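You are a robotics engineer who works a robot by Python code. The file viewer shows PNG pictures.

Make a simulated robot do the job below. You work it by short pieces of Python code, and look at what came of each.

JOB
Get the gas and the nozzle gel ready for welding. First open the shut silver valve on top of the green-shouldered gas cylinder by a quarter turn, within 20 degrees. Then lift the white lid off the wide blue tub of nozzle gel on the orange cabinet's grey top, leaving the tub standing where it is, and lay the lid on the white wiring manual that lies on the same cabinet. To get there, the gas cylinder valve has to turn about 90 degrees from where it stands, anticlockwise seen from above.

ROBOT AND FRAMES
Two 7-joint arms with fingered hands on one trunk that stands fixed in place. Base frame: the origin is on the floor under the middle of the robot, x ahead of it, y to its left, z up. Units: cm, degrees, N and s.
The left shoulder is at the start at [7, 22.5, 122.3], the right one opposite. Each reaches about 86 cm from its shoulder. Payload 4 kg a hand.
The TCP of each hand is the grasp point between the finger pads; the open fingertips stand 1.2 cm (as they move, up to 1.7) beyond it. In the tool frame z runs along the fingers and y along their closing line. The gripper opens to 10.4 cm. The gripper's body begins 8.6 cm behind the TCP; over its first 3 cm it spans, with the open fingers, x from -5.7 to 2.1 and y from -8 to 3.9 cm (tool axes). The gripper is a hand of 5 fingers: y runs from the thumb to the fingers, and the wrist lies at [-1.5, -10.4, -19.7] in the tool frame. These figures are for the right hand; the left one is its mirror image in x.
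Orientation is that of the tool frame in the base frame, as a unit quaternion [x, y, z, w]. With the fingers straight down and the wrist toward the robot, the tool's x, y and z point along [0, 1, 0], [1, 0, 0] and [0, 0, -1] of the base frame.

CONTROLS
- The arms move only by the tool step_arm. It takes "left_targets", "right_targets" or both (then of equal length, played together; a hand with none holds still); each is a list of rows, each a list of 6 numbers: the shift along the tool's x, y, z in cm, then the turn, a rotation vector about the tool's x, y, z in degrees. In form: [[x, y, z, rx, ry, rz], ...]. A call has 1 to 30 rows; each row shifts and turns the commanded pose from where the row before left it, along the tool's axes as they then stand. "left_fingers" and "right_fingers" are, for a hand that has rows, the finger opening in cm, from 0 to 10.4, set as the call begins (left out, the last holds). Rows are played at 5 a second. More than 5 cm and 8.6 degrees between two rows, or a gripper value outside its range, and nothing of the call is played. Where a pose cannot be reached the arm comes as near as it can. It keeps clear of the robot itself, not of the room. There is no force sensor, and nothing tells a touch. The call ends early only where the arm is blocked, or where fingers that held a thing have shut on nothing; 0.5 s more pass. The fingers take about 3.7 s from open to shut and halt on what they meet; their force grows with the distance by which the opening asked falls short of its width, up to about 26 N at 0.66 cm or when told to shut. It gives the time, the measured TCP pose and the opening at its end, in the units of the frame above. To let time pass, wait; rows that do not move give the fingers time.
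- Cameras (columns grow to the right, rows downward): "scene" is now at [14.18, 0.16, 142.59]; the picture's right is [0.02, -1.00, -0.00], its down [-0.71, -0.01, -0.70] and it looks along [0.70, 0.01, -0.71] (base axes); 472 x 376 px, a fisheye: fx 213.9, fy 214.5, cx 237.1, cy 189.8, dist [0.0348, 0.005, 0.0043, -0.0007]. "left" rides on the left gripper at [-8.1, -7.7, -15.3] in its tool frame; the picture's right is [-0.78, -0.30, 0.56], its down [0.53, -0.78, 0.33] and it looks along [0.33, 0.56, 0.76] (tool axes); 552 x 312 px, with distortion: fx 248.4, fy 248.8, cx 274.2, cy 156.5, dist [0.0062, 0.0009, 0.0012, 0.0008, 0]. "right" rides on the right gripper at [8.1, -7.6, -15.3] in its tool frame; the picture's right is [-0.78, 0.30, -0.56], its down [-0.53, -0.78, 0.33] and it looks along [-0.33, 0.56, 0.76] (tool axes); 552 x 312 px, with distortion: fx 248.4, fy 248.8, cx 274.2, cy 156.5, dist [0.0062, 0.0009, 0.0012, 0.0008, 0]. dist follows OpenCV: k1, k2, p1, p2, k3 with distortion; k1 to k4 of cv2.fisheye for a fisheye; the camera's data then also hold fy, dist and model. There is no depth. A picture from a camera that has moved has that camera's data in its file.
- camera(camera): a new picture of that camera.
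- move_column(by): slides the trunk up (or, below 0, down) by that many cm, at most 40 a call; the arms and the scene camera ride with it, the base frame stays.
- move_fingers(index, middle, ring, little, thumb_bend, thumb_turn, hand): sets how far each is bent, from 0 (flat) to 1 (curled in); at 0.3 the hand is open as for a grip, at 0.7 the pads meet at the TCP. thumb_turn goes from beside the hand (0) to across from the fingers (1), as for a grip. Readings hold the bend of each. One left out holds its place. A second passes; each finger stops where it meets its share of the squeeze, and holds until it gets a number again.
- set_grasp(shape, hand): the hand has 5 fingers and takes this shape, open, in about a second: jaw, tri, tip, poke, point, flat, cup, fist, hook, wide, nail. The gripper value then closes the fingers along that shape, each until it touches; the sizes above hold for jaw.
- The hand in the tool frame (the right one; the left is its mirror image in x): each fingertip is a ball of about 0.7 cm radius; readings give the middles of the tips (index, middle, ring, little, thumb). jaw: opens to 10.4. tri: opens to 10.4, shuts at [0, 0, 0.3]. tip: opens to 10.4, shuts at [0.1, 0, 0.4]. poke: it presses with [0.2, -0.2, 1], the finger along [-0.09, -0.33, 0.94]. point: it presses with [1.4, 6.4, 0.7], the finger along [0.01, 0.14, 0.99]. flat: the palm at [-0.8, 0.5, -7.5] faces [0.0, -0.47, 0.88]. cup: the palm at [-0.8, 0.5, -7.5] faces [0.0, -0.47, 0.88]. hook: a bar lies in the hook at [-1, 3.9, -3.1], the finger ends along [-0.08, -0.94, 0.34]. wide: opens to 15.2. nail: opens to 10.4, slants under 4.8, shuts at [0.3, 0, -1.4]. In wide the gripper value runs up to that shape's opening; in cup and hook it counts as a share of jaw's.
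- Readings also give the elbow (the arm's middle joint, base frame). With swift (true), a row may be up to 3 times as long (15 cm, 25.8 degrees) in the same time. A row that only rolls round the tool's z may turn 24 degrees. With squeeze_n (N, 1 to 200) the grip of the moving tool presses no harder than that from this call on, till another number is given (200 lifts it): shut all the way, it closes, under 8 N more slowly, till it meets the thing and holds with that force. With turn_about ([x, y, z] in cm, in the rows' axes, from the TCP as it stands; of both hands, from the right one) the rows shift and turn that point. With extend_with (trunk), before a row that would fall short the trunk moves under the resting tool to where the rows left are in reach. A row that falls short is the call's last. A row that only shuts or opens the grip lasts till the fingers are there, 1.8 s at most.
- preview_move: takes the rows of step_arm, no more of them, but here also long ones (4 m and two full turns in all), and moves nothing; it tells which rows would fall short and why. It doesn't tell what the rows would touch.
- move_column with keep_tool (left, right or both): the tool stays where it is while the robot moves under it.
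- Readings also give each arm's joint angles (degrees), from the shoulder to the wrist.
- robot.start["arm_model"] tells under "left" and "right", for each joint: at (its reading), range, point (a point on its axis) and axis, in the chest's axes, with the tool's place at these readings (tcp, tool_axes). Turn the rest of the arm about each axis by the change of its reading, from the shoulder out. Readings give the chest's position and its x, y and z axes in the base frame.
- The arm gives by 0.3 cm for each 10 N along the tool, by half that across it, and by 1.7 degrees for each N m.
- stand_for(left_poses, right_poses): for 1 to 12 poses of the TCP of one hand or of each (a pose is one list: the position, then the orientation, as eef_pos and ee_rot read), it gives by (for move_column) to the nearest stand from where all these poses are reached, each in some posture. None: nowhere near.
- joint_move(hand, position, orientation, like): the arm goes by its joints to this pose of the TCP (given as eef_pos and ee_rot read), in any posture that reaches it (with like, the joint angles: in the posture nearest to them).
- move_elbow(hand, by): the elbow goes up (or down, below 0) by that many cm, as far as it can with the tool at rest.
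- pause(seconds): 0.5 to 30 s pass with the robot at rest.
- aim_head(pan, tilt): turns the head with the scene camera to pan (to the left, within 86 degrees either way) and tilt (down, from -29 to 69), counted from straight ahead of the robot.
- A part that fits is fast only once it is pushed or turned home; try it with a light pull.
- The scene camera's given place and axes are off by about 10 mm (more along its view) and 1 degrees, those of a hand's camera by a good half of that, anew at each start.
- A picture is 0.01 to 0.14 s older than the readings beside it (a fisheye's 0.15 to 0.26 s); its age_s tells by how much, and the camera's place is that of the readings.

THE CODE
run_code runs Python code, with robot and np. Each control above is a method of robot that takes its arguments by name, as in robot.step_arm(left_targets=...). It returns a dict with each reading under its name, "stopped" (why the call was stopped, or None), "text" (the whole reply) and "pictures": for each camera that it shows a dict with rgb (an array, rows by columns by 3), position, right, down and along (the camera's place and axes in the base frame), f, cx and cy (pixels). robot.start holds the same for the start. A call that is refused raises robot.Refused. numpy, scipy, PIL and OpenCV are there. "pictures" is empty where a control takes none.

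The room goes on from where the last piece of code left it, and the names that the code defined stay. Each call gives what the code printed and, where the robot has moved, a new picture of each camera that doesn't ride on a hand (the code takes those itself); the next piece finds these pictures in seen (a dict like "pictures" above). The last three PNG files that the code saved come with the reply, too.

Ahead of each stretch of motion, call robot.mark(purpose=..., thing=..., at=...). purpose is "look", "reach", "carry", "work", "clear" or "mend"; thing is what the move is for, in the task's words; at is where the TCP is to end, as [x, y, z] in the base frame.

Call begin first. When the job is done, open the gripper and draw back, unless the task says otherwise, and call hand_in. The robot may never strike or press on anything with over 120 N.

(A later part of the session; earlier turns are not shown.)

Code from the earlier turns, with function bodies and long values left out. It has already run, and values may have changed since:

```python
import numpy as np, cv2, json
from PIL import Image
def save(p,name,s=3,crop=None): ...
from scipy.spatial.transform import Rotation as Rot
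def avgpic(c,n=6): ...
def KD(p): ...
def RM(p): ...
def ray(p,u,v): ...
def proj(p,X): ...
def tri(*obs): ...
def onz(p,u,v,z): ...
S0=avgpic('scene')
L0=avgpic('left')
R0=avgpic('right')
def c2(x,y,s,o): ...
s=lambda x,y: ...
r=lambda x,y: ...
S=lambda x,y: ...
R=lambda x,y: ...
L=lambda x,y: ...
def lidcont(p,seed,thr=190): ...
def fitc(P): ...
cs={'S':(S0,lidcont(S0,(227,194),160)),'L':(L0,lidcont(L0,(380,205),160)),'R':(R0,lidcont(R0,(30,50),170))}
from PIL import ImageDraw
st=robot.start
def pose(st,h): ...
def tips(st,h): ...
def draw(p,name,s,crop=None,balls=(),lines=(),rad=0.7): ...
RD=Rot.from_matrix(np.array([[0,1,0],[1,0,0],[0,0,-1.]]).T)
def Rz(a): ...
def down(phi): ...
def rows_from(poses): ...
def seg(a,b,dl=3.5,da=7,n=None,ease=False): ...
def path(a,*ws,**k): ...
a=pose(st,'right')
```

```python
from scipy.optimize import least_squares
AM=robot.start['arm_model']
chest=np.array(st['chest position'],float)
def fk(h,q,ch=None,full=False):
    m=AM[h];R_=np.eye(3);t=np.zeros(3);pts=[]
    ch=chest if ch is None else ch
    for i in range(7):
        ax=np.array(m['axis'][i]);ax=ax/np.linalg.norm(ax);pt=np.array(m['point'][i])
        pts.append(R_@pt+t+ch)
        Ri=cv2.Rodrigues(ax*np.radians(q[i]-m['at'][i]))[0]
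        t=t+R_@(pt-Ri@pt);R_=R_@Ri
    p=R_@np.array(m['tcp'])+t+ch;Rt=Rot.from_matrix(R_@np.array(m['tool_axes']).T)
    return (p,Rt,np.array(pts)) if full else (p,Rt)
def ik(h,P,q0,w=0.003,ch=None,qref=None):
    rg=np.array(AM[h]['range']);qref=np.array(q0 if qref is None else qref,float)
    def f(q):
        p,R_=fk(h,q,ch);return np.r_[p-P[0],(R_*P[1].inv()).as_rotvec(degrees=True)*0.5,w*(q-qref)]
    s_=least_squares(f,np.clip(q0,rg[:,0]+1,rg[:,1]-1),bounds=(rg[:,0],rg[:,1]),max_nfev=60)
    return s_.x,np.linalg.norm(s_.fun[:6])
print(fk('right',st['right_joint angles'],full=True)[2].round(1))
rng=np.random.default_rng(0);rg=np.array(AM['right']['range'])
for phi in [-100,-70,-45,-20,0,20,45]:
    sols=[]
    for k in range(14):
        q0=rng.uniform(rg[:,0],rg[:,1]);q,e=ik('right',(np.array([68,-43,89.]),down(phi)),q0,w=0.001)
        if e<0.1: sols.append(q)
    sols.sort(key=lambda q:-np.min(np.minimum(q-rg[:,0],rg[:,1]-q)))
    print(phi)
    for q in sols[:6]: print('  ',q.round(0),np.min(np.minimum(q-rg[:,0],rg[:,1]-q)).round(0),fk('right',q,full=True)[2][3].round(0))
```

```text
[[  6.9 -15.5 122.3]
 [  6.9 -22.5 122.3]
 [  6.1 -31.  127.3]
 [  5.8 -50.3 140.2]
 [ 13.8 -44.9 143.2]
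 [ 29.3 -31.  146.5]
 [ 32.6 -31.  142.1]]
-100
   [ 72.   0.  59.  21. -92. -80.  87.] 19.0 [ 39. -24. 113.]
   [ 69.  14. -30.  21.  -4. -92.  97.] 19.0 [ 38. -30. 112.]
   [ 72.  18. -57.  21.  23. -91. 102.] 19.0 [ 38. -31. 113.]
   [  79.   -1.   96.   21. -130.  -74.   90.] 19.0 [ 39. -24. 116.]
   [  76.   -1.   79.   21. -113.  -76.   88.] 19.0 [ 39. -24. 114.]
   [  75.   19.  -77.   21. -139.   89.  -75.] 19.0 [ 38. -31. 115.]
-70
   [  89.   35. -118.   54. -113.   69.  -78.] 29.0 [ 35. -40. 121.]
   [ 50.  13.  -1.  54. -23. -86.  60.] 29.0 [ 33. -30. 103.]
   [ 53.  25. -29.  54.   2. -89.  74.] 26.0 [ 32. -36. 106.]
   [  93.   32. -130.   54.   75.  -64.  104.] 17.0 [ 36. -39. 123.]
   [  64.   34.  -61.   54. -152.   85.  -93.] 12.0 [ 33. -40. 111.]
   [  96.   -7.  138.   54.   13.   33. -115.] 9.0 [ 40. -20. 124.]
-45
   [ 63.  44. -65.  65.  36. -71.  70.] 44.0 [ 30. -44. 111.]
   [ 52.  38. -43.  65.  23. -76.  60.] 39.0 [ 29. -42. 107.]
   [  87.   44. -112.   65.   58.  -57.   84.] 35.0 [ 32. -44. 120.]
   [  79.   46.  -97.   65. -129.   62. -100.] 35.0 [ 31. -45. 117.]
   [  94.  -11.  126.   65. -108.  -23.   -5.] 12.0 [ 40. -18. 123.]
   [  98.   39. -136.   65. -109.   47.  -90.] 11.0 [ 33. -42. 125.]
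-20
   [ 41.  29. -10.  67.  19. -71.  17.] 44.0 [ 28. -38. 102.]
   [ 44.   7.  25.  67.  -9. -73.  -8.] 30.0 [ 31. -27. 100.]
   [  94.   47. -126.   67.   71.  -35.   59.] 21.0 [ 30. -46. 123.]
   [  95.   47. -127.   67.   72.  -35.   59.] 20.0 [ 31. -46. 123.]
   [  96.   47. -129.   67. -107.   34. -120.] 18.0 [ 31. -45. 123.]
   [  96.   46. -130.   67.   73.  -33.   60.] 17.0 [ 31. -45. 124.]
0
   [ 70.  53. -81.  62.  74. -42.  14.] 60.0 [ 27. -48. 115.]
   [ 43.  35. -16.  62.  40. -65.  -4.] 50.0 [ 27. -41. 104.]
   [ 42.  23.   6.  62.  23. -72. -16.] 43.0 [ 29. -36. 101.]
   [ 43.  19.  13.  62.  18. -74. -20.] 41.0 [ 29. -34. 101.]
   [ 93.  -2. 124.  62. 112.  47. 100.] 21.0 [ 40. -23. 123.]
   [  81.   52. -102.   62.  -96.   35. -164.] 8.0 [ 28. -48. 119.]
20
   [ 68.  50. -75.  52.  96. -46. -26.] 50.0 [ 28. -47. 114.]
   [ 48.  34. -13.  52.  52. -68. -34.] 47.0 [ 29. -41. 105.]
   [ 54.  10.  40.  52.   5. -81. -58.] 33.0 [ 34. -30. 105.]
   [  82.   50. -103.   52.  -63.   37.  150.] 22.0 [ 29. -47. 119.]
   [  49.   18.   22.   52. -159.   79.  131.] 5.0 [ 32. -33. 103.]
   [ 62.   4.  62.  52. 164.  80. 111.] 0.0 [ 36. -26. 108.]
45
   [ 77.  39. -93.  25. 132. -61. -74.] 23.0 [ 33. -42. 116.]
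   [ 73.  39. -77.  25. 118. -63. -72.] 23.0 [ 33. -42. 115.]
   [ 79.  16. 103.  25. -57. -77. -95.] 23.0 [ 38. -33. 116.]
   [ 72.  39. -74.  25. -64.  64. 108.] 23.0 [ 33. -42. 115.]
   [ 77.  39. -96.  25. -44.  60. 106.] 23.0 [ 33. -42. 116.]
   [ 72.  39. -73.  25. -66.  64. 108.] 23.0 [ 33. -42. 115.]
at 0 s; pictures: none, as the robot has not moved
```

```python
P1=(np.array([67.5,-43,104.]),down(-65))
q1,e=ik('right',P1,[75,45,-70,65,35,-90,85]);print(q1.round(0),e)
q0=np.array(st['right_joint angles'])
for t in np.linspace(0,1,9):
    p,R_,pts=fk('right',q0+(q1-q0)*t,full=True);print(p.round(0),R_.apply([0,0,1]).round(2),pts[3].round(0),pts[5].round(0))
q=q1
for P in [(np.array([68,-43,89.]),down(f)) for f in [-65,-40,-20,0,25,35]]:
    q,e=ik('right',P,q);print(q.round(0),round(e,2))
```

```text
[ 80.  42. -68.  65.  40. -96.  80.] 0.00024282062325294874
[ 40. -30. 127.] [ 0.  0. -1.] [  6. -50. 140.] [ 29. -31. 146.]
[ 43. -38. 127.] [ 0.09  0.15 -0.98] [  5. -53. 135.] [ 31. -40. 146.]
[ 45. -45. 124.] [ 0.15  0.27 -0.95] [  6. -55. 129.] [ 32. -47. 143.]
[ 48. -50. 119.] [ 0.17  0.35 -0.92] [  8. -56. 124.] [ 36. -51. 138.]
[ 52. -52. 113.] [ 0.15  0.4  -0.9 ] [ 12. -55. 120.] [ 40. -53. 132.]
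[ 55. -51. 107.] [ 0.1   0.41 -0.91] [ 17. -54. 117.] [ 46. -52. 128.]
[ 59. -48. 103.] [ 0.04  0.35 -0.94] [ 23. -51. 116.] [ 52. -47. 125.]
[ 64. -46. 102.] [-0.01  0.21 -0.98] [ 28. -47. 116.] [ 57. -41. 123.]
[ 67. -43. 104.] [ 0. -0. -1.] [ 32. -43. 119.] [ 62. -34. 124.]
[ 67.  38. -71.  57.  36. -81.  87.] 0.0
[ 65.  46. -72.  66.  41. -66.  67.] 0.0
[ 64.  50. -71.  67.  51. -54.  45.] 0.0
[ 63.  51. -68.  62.  68. -47.  12.] 0.0
[ 62.  47. -57.  48.  89. -54. -35.] 0.0
[ 64.  43. -54.  39.  94. -60. -53.] 0.0
at 0 s; pictures: none, as the robot has not moved
```

```python
P1=(np.array([67.5,-43,105.]),down(-65))
robot.mark(purpose='reach',thing='silver valve of the gas cylinder',at=[67.5,-43,105])
st=robot.joint_move(hand='right',position=P1[0].tolist(),orientation=P1[1].as_quat().tolist(),like=[78,42,-62,65,38,-97,78])
print(st['text'])
R1=avgpic('right');S1=avgpic('scene');st1=st
draw(R1,'r.png',2.5,balls=tips(st,'right'))
```

```text
time_s: 3.3
left_eef_pos: [50.66, 9.16, 118.21]
left_ee_rot: [0.707, 0.707, 0.0, 0.0]
left_width: 10.37
left_shape: jaw
left_bend: [0.3, 0.3, 0.3, 0.3, 0.3, 0.97]
left_fingertips: [[-0.64, 5.9, 0.37], [1.11, 5.87, 0.34], [2.87, 6.04, -0.03], [4.29, 5.75, -1.89], [-0.03, -5.91, 0.18]]
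left_joint angles: [89.3, 30.3, -59.1, 113.3, 62.9, -109.8, 69.2]
left_elbow: [36.27, 37.93, 123.3]
right_eef_pos: [67.59, -43.1, 104.84]
right_ee_rot: [0.977, 0.215, 0.001, 0.001]
right_width: 10.37
right_shape: jaw
right_bend: [0.3, 0.3, 0.3, 0.3, 0.3, 0.97]
right_fingertips: [[0.56, 5.84, 0.26], [-1.07, 5.87, 0.4], [-2.9, 5.98, -0.04], [-4.34, 5.7, -1.93], [0.01, -5.9, 0.2]]
right_joint angles: [76.6, 40.4, -59.4, 65.4, 33.6, -98.9, 76.9]
right_elbow: [32.63, -42.59, 117.27]
trunk travel left (down, up): [-71.8, 22.2]
chest position: [-0.05, -0.05, 122.3]
chest axes: [[1.0, 0.0, -0.0001], [0.0, 1.0, 0.0002], [0.0001, -0.0002, 1.0]]
head pan, tilt: [1.1, 45.4]
at 3 s; pictures: scene, r.png
```

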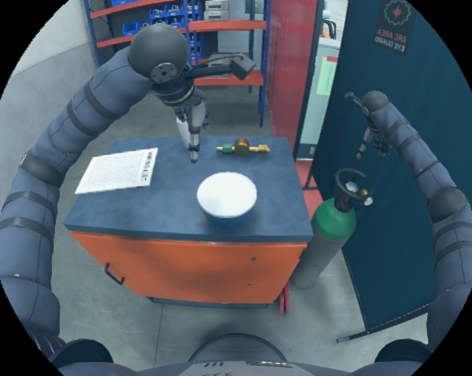

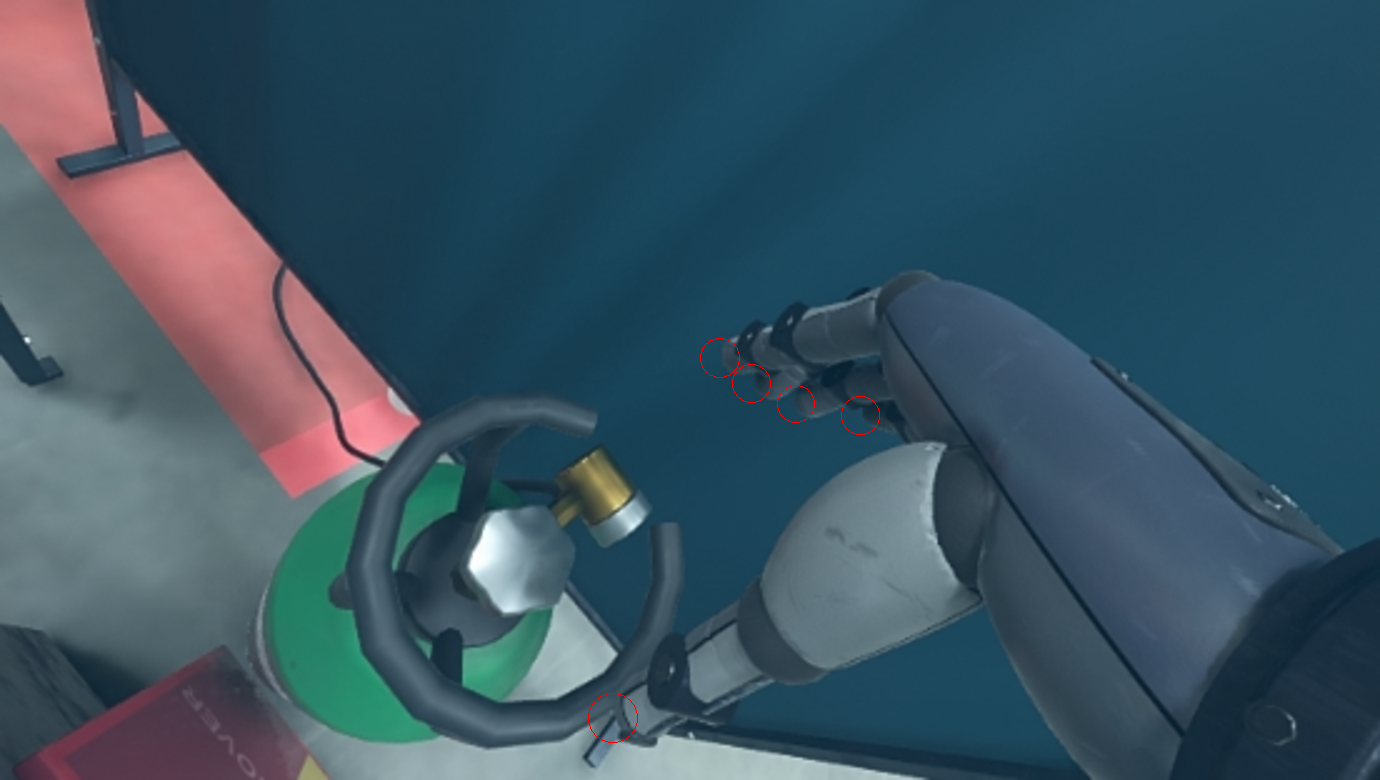

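```python
def bright(p,g=0.65):
    q=dict(p);q['rgb']=(255*(p['rgb']/255.)**g).astype(np.uint8);return q
save(bright(R1),'r.png',7,(130,150,285,305));save(R1,'r2.png',16,(175,192,240,257))
draw(bright(S1),'s.png',8,(320,90,420,220),balls=tips(st,'right'))
```

```text
at 3 s; pictures: r.png, r2.png, s.png
```

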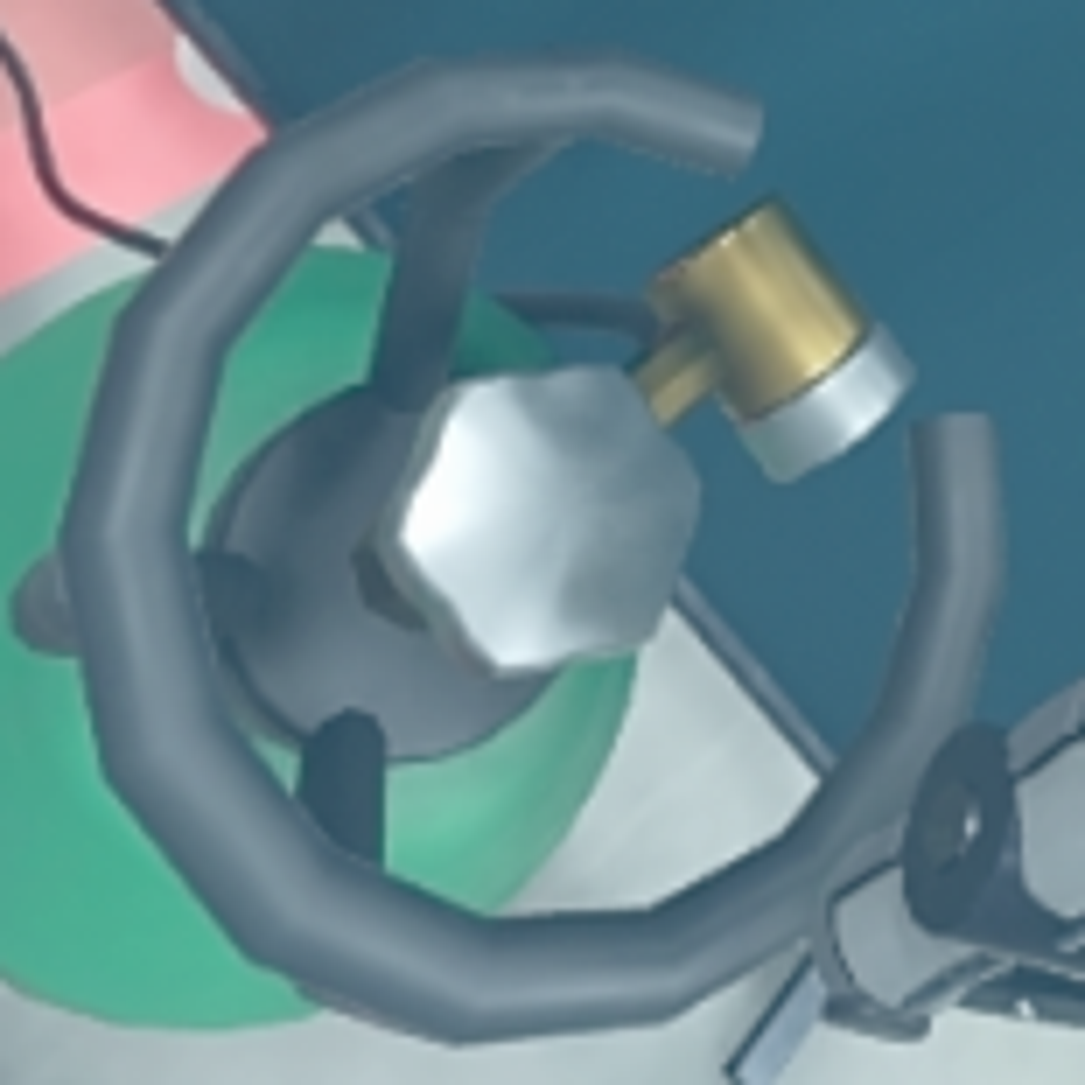

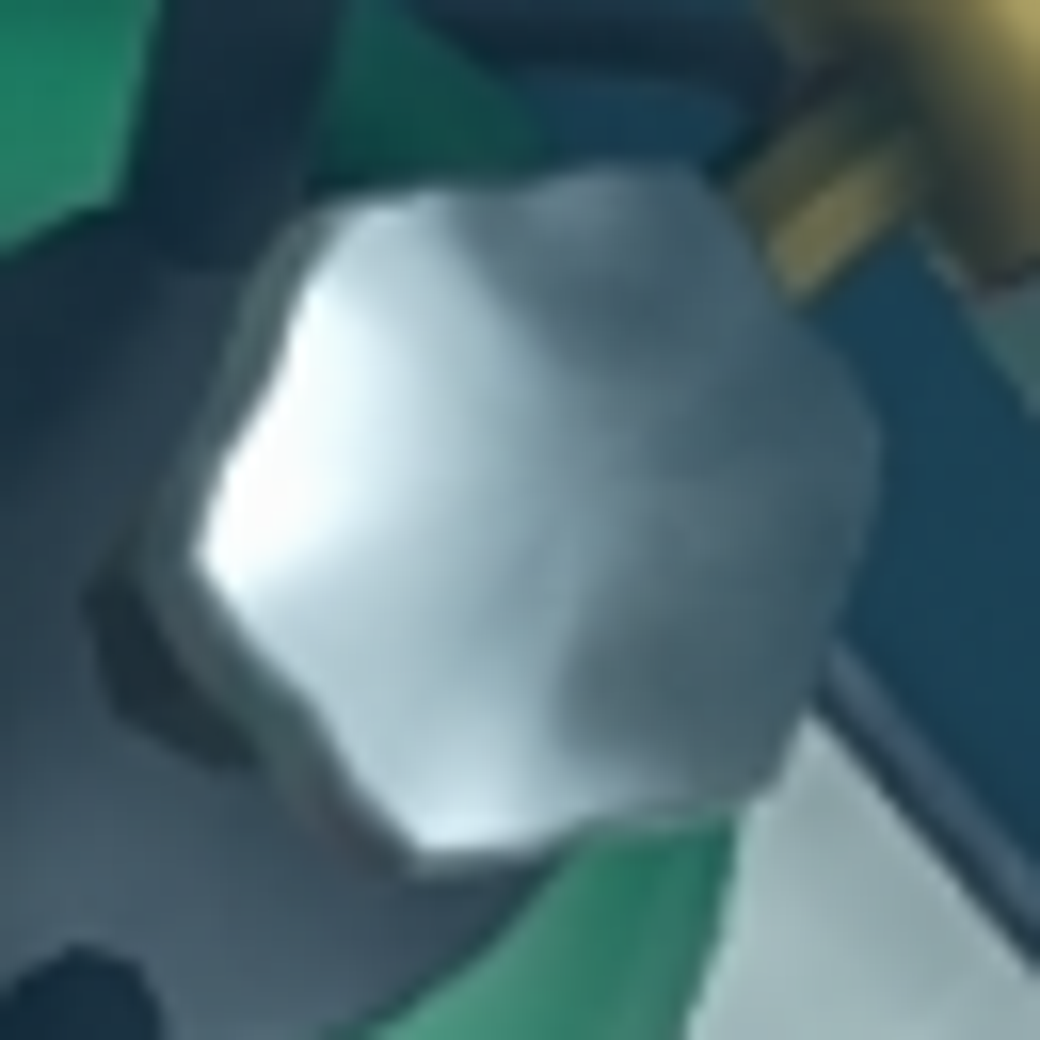

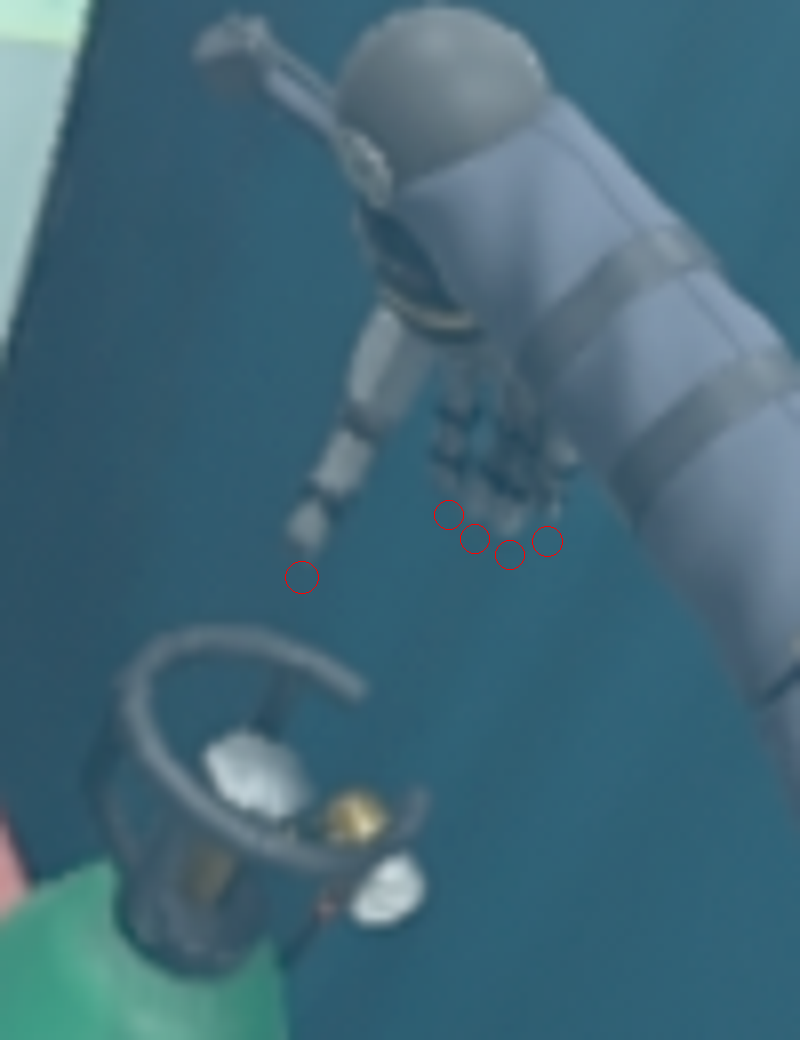

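```python
for p,n in [(S0,'S'),(S1,'S'),(R0,'R'),(R1,'R'),(L0,'L')]: p['cam']=n
r1=lambda x,y:(R1,)+c2(x,y,7,(130,150)); r1k=lambda x,y:(R1,)+c2(x,y,16,(175,192)); R1f=lambda x,y:(R1,)+c2(x,y,2.5,(0,0))
s2=lambda x,y:(S0,)+c2(x,y,7,(160,120)); l4=lambda x,y:(L0,)+c2(x,y,4,(130,80)); r4=lambda x,y:(R0,)+c2(x,y,4,(210,80)); s1=lambda x,y:(S1,)+c2(x,y,8,(320,90))
lobes=[(345,215),(680,165),(880,430),(775,795),(425,850),(197,555)]
kc=np.mean(lobes,0)
PTS={'knob':[s(510,378),r(537,515),r1k(*(kc+[5,-6]))],
'endfar':[s(660,258),r(838,505),r1(752,140)],
'endnear':[s(750,402),r(785,765),r1(952,417)],
'foot':[r4(167,152),R1f(64,166)],
'foot2':[S(1012,1022),R1f(591,762)],
'cfr':[s2(888,122),R(475,92)],
'cnr':[S(938,703),R(263,384)],
'rtip':[s2(768,205),R(377,75),L(748,79)],
'rnut':[s2(720,203),R(357,60),L(724,92)],
'rtip2':[s2(393,198),L(575,205)],
'gnut':[s2(472,200),L(604,184)],
}
TIPS=[(robot.start,'left',4,[l4(648,815),S(581,474)]),(robot.start,'left',0,[l4(487,238),S(617,378)]),(robot.start,'left',1,[l4(430,280)]),(robot.start,'left',2,[l4(368,310)]),
(robot.start,'right',4,[r4(182,825),S(1299,508)]),(robot.start,'right',0,[r4(345,247),S(1187,385)]),(robot.start,'right',1,[r4(398,290)]),(robot.start,'right',2,[r4(460,320)]),
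(st1,'right',4,[s1(303,542)]),(st1,'right',2,[s1(510,520)])]
def corr(p,e):
    q=dict(p);M=RM(p);q['position']=np.array(p['position'])+e[:3]@M
    M2=cv2.Rodrigues(np.radians(e[3:6]))[0].T@M;q['right'],q['down'],q['along']=M2;return q
CI={'S':0,'R':1,'L':2}
def bundle(PTS,TIPS,extra=None,x_extra=()):
    names=list(PTS);X0=np.array([tri(*PTS[n])[0] for n in names]);ne=len(x_extra)
    def f(x):
        E=x[:18].reshape(3,6);off=x[18:20];X=x[20+ne:].reshape(-1,3);res=[E[0]/[.8,.8,1.2,.8,.8,.8],E[1]/[.45,.45,.65,.5,.5,.5],E[2]/[.45,.45,.65,.5,.5,.5],off/0.7]
        for n,Xi in zip(names,X):
            for p,u,v in PTS[n]: res.append((proj(corr(p,E[CI[p['cam']]]),Xi)[0]-[u,v])/0.7)
        for s_,h,i,obs in TIPS:
            T=tips(s_,h)[i]-pose(s_,h)[1].apply([0,0,1])*off[int(i==4)]
            for p,u,v in obs: res.append((proj(corr(p,E[CI[p['cam']]]),T)[0]-[u,v])/(1. if p['cam']=='S' else 2.))
        if extra: res.append(extra(E,x[20:20+ne]))
        return np.concatenate(res)
    so=least_squares(f,np.r_[np.zeros(20),x_extra,X0.ravel()],loss='soft_l1')
    x=so.x;sd=np.sqrt(np.diag(np.linalg.inv(so.jac.T@so.jac)))
    print(x[:18].reshape(3,6).round(2),'\n',sd[:18].reshape(3,6).round(2),x[18:20].round(2),sd[18:20].round(2),'rms',np.sqrt(np.mean(so.fun**2)).round(2),np.abs(so.fun).max().round(1))
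    if ne: print('extra',x[20:20+ne].round(2),sd[20:20+ne].round(2))
    for n,Xi,s_ in zip(names,x[20+ne:].reshape(-1,3),sd[20+ne:].reshape(-1,3)): print(n,Xi.round(2),s_.round(2))
    return x[:18].reshape(3,6),dict(zip(names,x[20+ne:].reshape(-1,3))),x[20:20+ne]
E,XX,_=bundle(PTS,TIPS)
C=lambda p:corr(p,E[CI[p['cam']]])
zk=XX['knob'][2]
P=np.array([onz(C(R1),*r1k(*l)[1:],zk) for l in lobes]);c=P.mean(0);print(c,np.linalg.norm(P-c,axis=1),np.degrees(np.arctan2(*(P-c)[:,1::-1].T)))
zr=(XX['endfar'][2]+XX['endnear'][2])/2
for nm,pl in [('in',[(735,175),(600,138),(450,150),(335,220),(228,350),(190,530),(225,710),(335,850),(490,912),(655,905),(785,835),(875,715),(912,560),(910,420)]),('out',[(762,105),(615,52),(425,62),(250,160),(118,320),(60,535),(100,770),(240,955),(455,1045),(685,1015),(1003,570),(992,415)])]:
    print(nm,fitc(np.array([onz(C(R1),*r1(*l)[1:],zr) for l in pl])))
```

```text
[[-0.55  0.35 -0.13 -1.07  0.42 -0.33]
 [-0.42 -0.04 -0.3  -0.18 -0.11 -0.36]
 [ 0.47  0.24 -0.38  0.25  0.69 -0.1 ]] 
 [[0.29 0.34 0.34 0.27 0.27 0.23]
 [0.23 0.17 0.35 0.19 0.21 0.32]
 [0.29 0.23 0.36 0.44 0.53 0.42]] [0.36 0.3 ] [0.37 0.38] rms 0.52 1.4
knob [ 67.8  -43.52  89.09] [0.12 0.15 0.51]
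endfar [ 71.19 -49.72  91.63] [0.14 0.22 0.54]
endnear [ 64.47 -50.07  91.34] [0.14 0.2  0.51]
foot [150.42 -53.79   2.71] [4.48 1.19 6.12]
foot2 [ 19.42 -62.87   2.16] [0.65 0.6  1.61]
cfr [ 90.92 -19.44  94.  ] [1.55 0.32 1.27]
cnr [ 43.31 -19.42  94.8 ] [0.26 0.2  0.66]
rtip [ 78.32 -10.08  96.8 ] [0.78 0.23 0.78]
rnut [78.01 -7.75 97.37] [0.75 0.2  0.75]
rtip2 [80.    9.46 95.49] [1.72 0.45 1.54]
gnut [79.46  5.59 95.89] [1.7  0.35 1.53]
[ 67.77900424 -43.56174681  89.08703632] [2.78542859 2.82365152 2.79662851 2.94369833 2.76441047 2.81520391] [   0.77937442  -59.13638621 -118.18217824  179.34700311  120.23957947
   59.64219515]
in (array([ 67.87, -43.36]), np.float64(6.39), np.float64(0.064))
out (array([ 67.77, -43.42]), np.float64(8.12), np.float64(0.043))
at 3 s; pictures: none, as the robot has not moved
```

```python
KN=np.array([67.8,-43.48])
def kp(phi,z,off=(0.15,0,0)):
    return (np.r_[KN,z]+down(phi).apply(off),down(phi))
def show(st,h):
    p,R_=pose(st,h);y=R_.apply([0,1,0])
    print('t',st['time_s'],'stop',st['stopped'],h,p,'phi',round(np.degrees(np.arctan2(y[1],y[0])),1),'z',R_.apply([0,0,1]).round(3),'w',st[h+'_width'],st[h+'_bend'],'\n ',st[h+'_fingertips'],'\n ',st[h+'_joint angles'],st[h+'_elbow'],st['chest position'])
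a=pose(st,'right')
pv=robot.preview_move(right_targets=rows_from([a,kp(-87,95),kp(-87,88.2),kp(-40,88.2),kp(10,88.2),kp(10,104)]));print(pv['text'])
if 'short' not in pv['text']:
    robot.mark(purpose='reach',thing='silver valve of the gas cylinder',at=kp(-87,88.3)[0].round(1).tolist())
    st=robot.set_grasp(shape='tri',hand='right');show(st,'right')
    st=robot.step_arm(right_targets=rows_from(path(pose(st,'right'),kp(-87,95),dl=1.8,da=4,ease=True)),right_fingers=6.8);show(st,'right')
    R2=avgpic('right');S2=avgpic('scene');st2=st;R2['cam']='R';S2['cam']='S'
    def circ(c,r,z): t=np.linspace(0,2*np.pi,73);return np.c_[c[0]+r*np.cos(t),c[1]+r*np.sin(t),np.full(73,z)]
    draw(bright(C(R2)),'r.png',4,(110,80,420,312),balls=tips(st,'right'),lines=[circ(KN,2.8,89.1),circ(KN,7.25,91.5)])
    draw(bright(C(S2)),'s.png',8,(310,100,410,230),balls=tips(st,'right'))
```

```text
every row is in reach
right fingertips at the last pose, as now bent (base frame): [[73.3, -41.6, 103.8], [73.7, -43.3, 103.7], [74.0, -44.9, 104.1], [74.1, -46.5, 106.0], [61.9, -44.3, 104.0]]
t 4.2 stop None right [ 67.6  -43.08 104.84] phi -65.2 z [ 0.002 -0.002 -1.   ] w 10.18 [0.31, 0.3, 0.93, 0.92, 0.3, 0.97] 
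  [[0.78, 5.83, 0.3], [-0.85, 5.92, 0.39], [-2.49, -0.79, -5.21], [-3.75, -0.94, -5.54], [0.01, -5.9, 0.2]] 
  [76.6, 40.4, -59.4, 65.4, 33.6, -98.8, 76.9] [32.63, -42.59, 117.27] [-0.04, -0.03, 122.3]
t 6.3 stop None right [ 67.92 -43.37  95.16] phi -86.7 z [-0.004  0.006 -1.   ] w 6.78 [0.44, 0.44, 0.95, 0.96, 0.44, 0.99] 
  [[0.9, 4.1, 0.39], [-0.8, 4.11, 0.41], [-2.47, -0.66, -5.47], [-3.73, -0.77, -6.22], [-0.03, -4.22, 0.33]] 
  [71.1, 30.3, -59.1, 47.3, 27.2, -98.1, 94.5] [35.02, -37.56, 113.76] [-0.03, -0.03, 122.3]
at 6 s; pictures: scene, r.png, s.png
```

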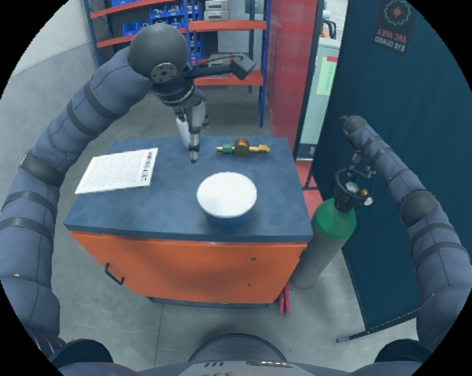

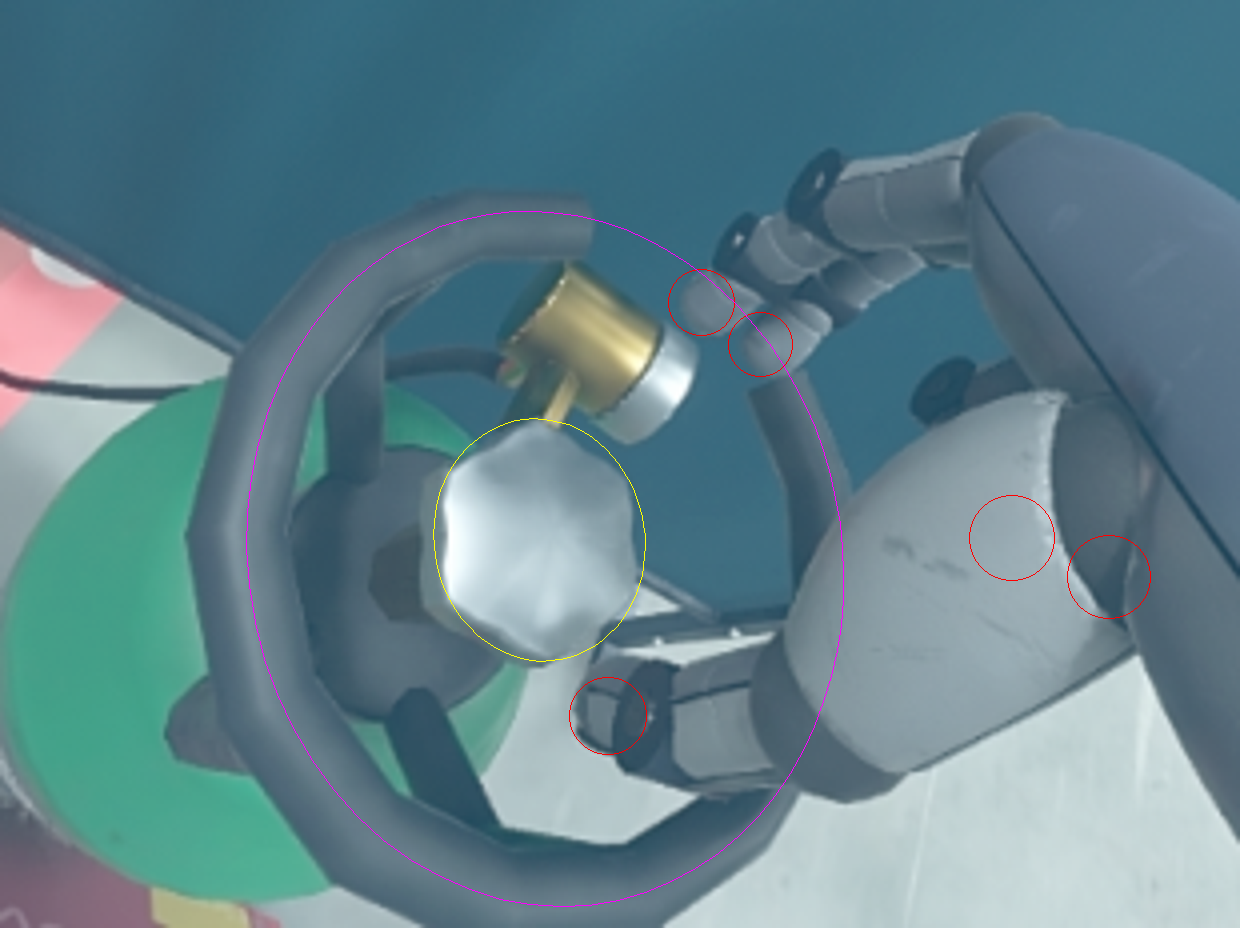

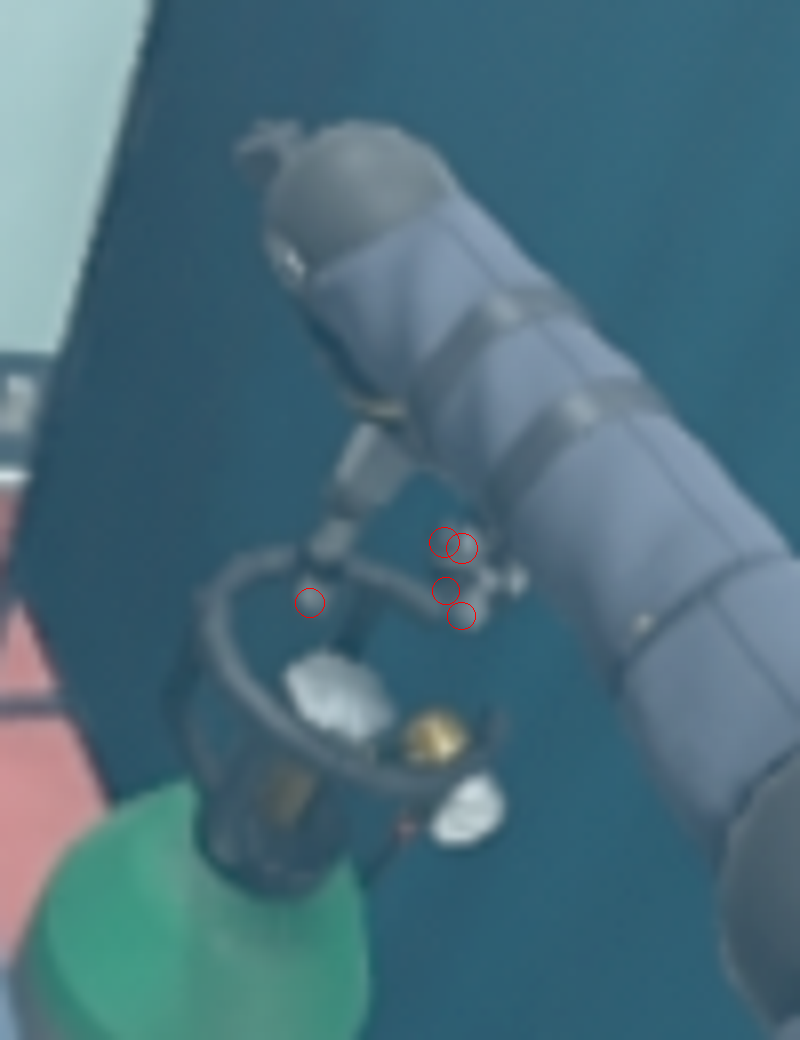

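```python
r2=lambda x,y:(R2,)+c2(x,y,4,(110,80))
lob2=[(540,421),(625,472),(640,592),(541,665),(447,606),(446,480)]
PTS['knob'].append(r2(540,536));PTS['endfar'].append(r2(590,226));PTS['endnear'].append(r2(777,381))
for i,(a_,b_) in enumerate(zip(lobes,[lob2[j] for j in [5,0,1,2,3,4]])): PTS['lobe%d'%i]=[r1k(*a_),r2(*b_)]
TIPS+=[(st2,'right',0,[r2(708,305)]),(st2,'right',1,[r2(772,346)])]
E,XX,_=bundle(PTS,TIPS)
```

```text
[[-0.49  0.39 -0.11 -1.02  0.3  -0.21]
 [-0.39 -0.2  -0.56 -0.31 -0.33 -0.31]
 [ 0.53  0.24 -0.34  0.19  0.58 -0.09]] 
 [[0.29 0.35 0.34 0.28 0.26 0.22]
 [0.23 0.16 0.34 0.18 0.2  0.29]
 [0.29 0.23 0.36 0.43 0.51 0.41]] [0.32 0.22] [0.38 0.39] rms 0.59 2.0
knob [ 67.91 -43.49  88.76] [0.11 0.12 0.45]
endfar [ 71.28 -49.74  91.49] [0.1  0.18 0.46]
endnear [ 64.49 -50.04  91.  ] [0.13 0.18 0.45]
foot [154.86 -54.45  -3.33] [4.38 1.2  6.04]
foot2 [ 19.56 -62.31   2.12] [0.66 0.55 1.6 ]
cfr [ 90.38 -19.21  94.36] [1.51 0.3  1.26]
cnr [ 43.1  -19.16  95.14] [0.23 0.16 0.65]
rtip [77.96 -9.9  97.09] [0.75 0.21 0.78]
rnut [77.58 -7.59 97.76] [0.72 0.18 0.75]
rtip2 [79.73  9.47 95.73] [1.71 0.45 1.54]
gnut [79.19  5.62 96.12] [1.67 0.35 1.52]
lobe0 [ 70.69 -43.35  88.97] [0.17 0.27 0.78]
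lobe1 [ 69.36 -45.84  89.1 ] [0.16 0.26 0.66]
lobe2 [ 66.53 -46.14  88.75] [0.24 0.3  0.7 ]
lobe3 [ 64.87 -43.59  88.83] [0.28 0.26 0.7 ]
lobe4 [ 66.46 -41.02  88.61] [0.27 0.23 0.76]
lobe5 [ 69.36 -40.87  89.23] [0.17 0.18 0.69]
at 6 s; pictures: none, as the robot has not moved
```

```python
KN=np.array([67.88,-43.49])
robot.mark(purpose='reach',thing='silver valve of the gas cylinder',at=kp(-88,88.2,(0,0,0))[0].round(1).tolist())
st=robot.step_arm(right_targets=rows_from(path(pose(st,'right'),kp(-88,88.2,(0,0,0)),dl=1.4,da=4,ease=True)));show(st,'right')
R3=avgpic('right',3);R3['cam']='R';st3=st
draw(bright(C(R3)),'r0.png',4,(110,60,420,312),balls=tips(st,'right'),lines=[circ(KN,2.85,88.8),circ(KN,7.25,91.3)])
if st['stopped'] is None and np.linalg.norm(pose(st,'right')[0]-np.r_[KN,88.2])<0.45:
    st=robot.step_arm(right_targets=[[0]*6],right_fingers=0,squeeze_n=22);show(st,'right')
R4=avgpic('right',3);R4['cam']='R';st4=st
draw(bright(C(R4)),'r.png',4,(110,60,420,312),balls=tips(st,'right'),lines=[circ(KN,2.85,88.8),circ(KN,7.25,91.3)])
```

```text
t 8.1 stop None right [ 67.68 -43.56  88.32] phi -88.3 z [ 0.    -0.002 -1.   ] w 6.78 [0.44, 0.44, 0.95, 0.96, 0.44, 0.99] 
  [[0.9, 4.1, 0.39], [-0.8, 4.11, 0.41], [-2.47, -0.66, -5.47], [-3.73, -0.77, -6.22], [-0.03, -4.22, 0.33]] 
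  [67.2, 27.0, -61.8, 39.6, 27.2, -90.2, 98.6] [35.18, -35.72, 111.74] [0.01, 0.1, 122.21]
t 9.8 stop None right [ 67.64 -43.55  88.33] phi -88.2 z [ 0.  0. -1.] w 4.45 [0.53, 0.54, 0.98, 0.99, 0.55, 1.0] 
  [[0.88, 2.94, 0.36], [-0.91, 2.89, 0.33], [-2.44, -0.69, -6.03], [-3.58, -0.83, -6.56], [0.02, -3.32, 0.28]] 
  [67.2, 27.1, -61.8, 39.7, 27.2, -90.2, 98.6] [35.22, -35.82, 111.54] [-0.02, 0.08, 122.21]
at 10 s; pictures: scene, r0.png, r.png
```

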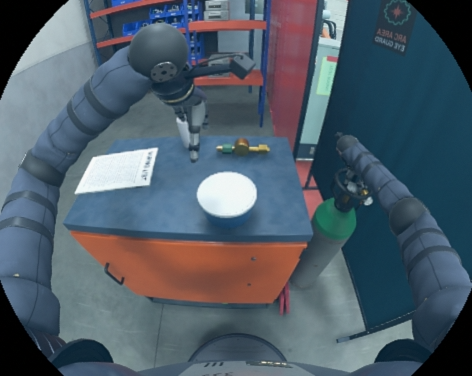

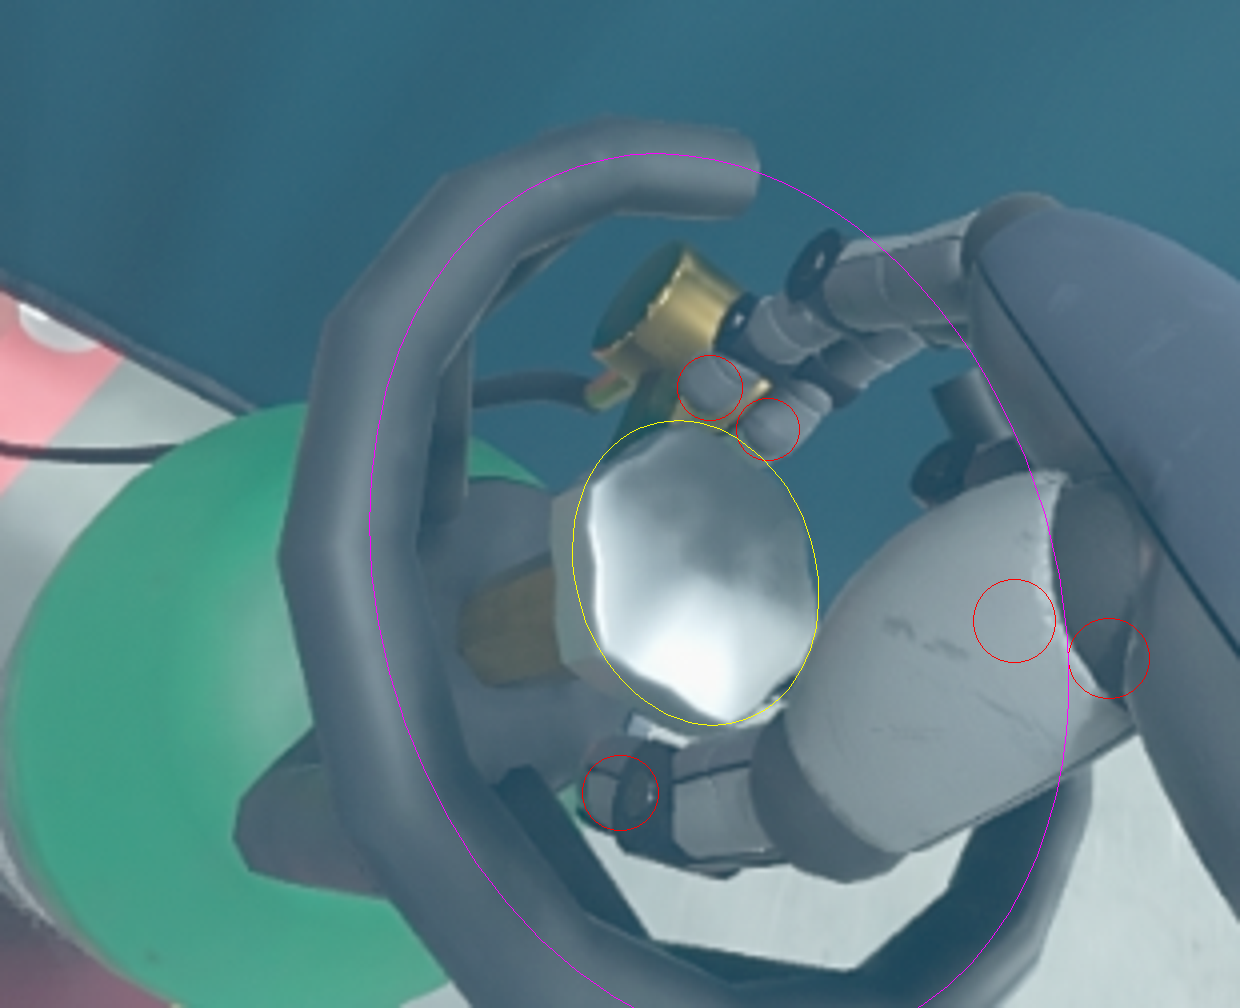

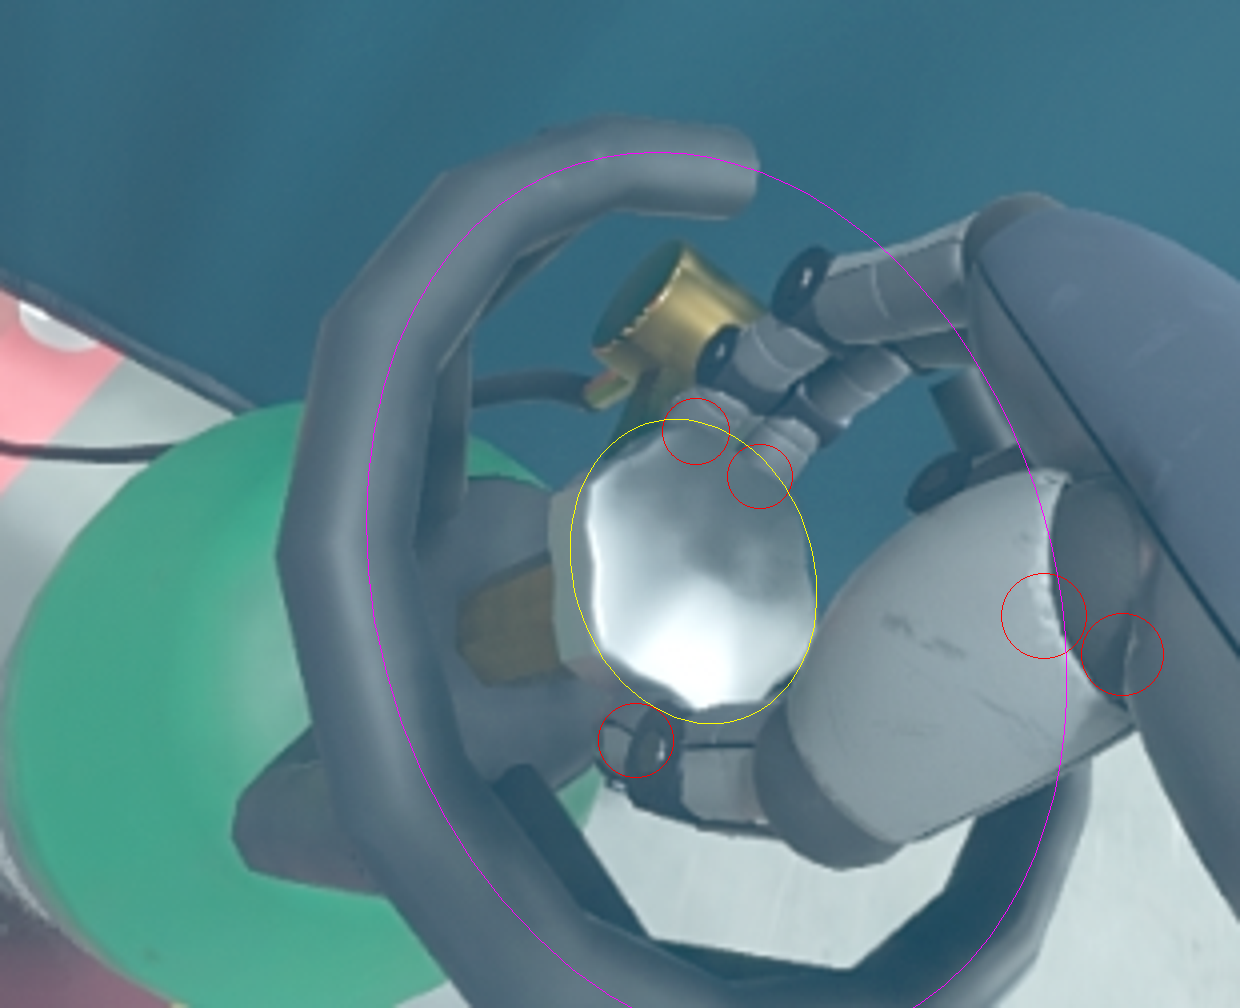

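```python
def topview(p,c,z,half=9,n=600):
    g=np.linspace(half,-half,n);Xg,Yg=np.meshgrid(g,g,indexing='ij')
    uv=proj(p,np.c_[c[0]+Xg.ravel(),c[1]+Yg.ravel(),np.full(n*n,z)]).reshape(n,n,2).astype(np.float32)
    return cv2.remap(p['rgb'],uv[...,0],uv[...,1],cv2.INTER_CUBIC)
robot.mark(purpose='work',thing='silver valve of the gas cylinder',at=[67.8,-43.5,88.3])
st=robot.step_arm(right_targets=[[0,0,0,0,0,-a_] for a_ in [3,5,6,6,6,7,7,6]],turn_about=[0.15,-0.12,0]);show(st,'right')
R5=avgpic('right',1);R5['cam']='R'
if st['stopped'] is None and 4.0<st['right_width']<4.9:
    st=robot.step_arm(right_targets=[[0,0,0,0,0,-a_] for a_ in [6,7,7,6,6,6,5,3]],turn_about=[0.15,-0.12,0]);show(st,'right')
R6=avgpic('right',2);R6['cam']='R'
Image.fromarray(np.hstack([topview(bright(C(p)),KN,88.8,9,500) for p in [R4,R5,R6]])).save('t.png')
draw(bright(C(R6)),'r.png',4,(110,60,420,312),balls=tips(st,'right'),lines=[circ(KN,2.85,88.8),circ(KN,7.25,91.3)])
```

```text
t 11.8 stop None right [ 67.8  -43.6   88.24] phi -42.6 z [-0.004 -0.002 -1.   ] w 4.21 [0.53, 0.54, 1.0, 1.0, 0.55, 1.0] 
  [[0.88, 2.94, 0.36], [-0.99, 2.87, 0.44], [-2.49, -0.52, -6.57], [-3.75, -0.59, -7.03], [0.2, -3.36, 0.36]] 
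  [60.6, 44.4, -63.3, 64.7, 35.4, -68.4, 66.6] [29.03, -44.09, 110.85] [-0.15, -0.02, 122.26]
t 13.6 stop None right [ 68.13 -43.44  88.12] phi 3.4 z [ 0.009 -0.008 -1.   ] w 4.14 [0.54, 0.54, 1.0, 1.0, 0.55, 1.0] 
  [[1.03, 2.74, 0.37], [-0.91, 2.75, 0.38], [-2.49, -0.52, -6.57], [-3.75, -0.59, -7.03], [0.06, -3.39, 0.24]] 
  [60.2, 50.6, -63.0, 60.2, 69.7, -46.2, 3.9] [26.84, -46.88, 112.23] [-0.12, 0.02, 122.26]
at 14 s; pictures: scene, t.png, r.png
```

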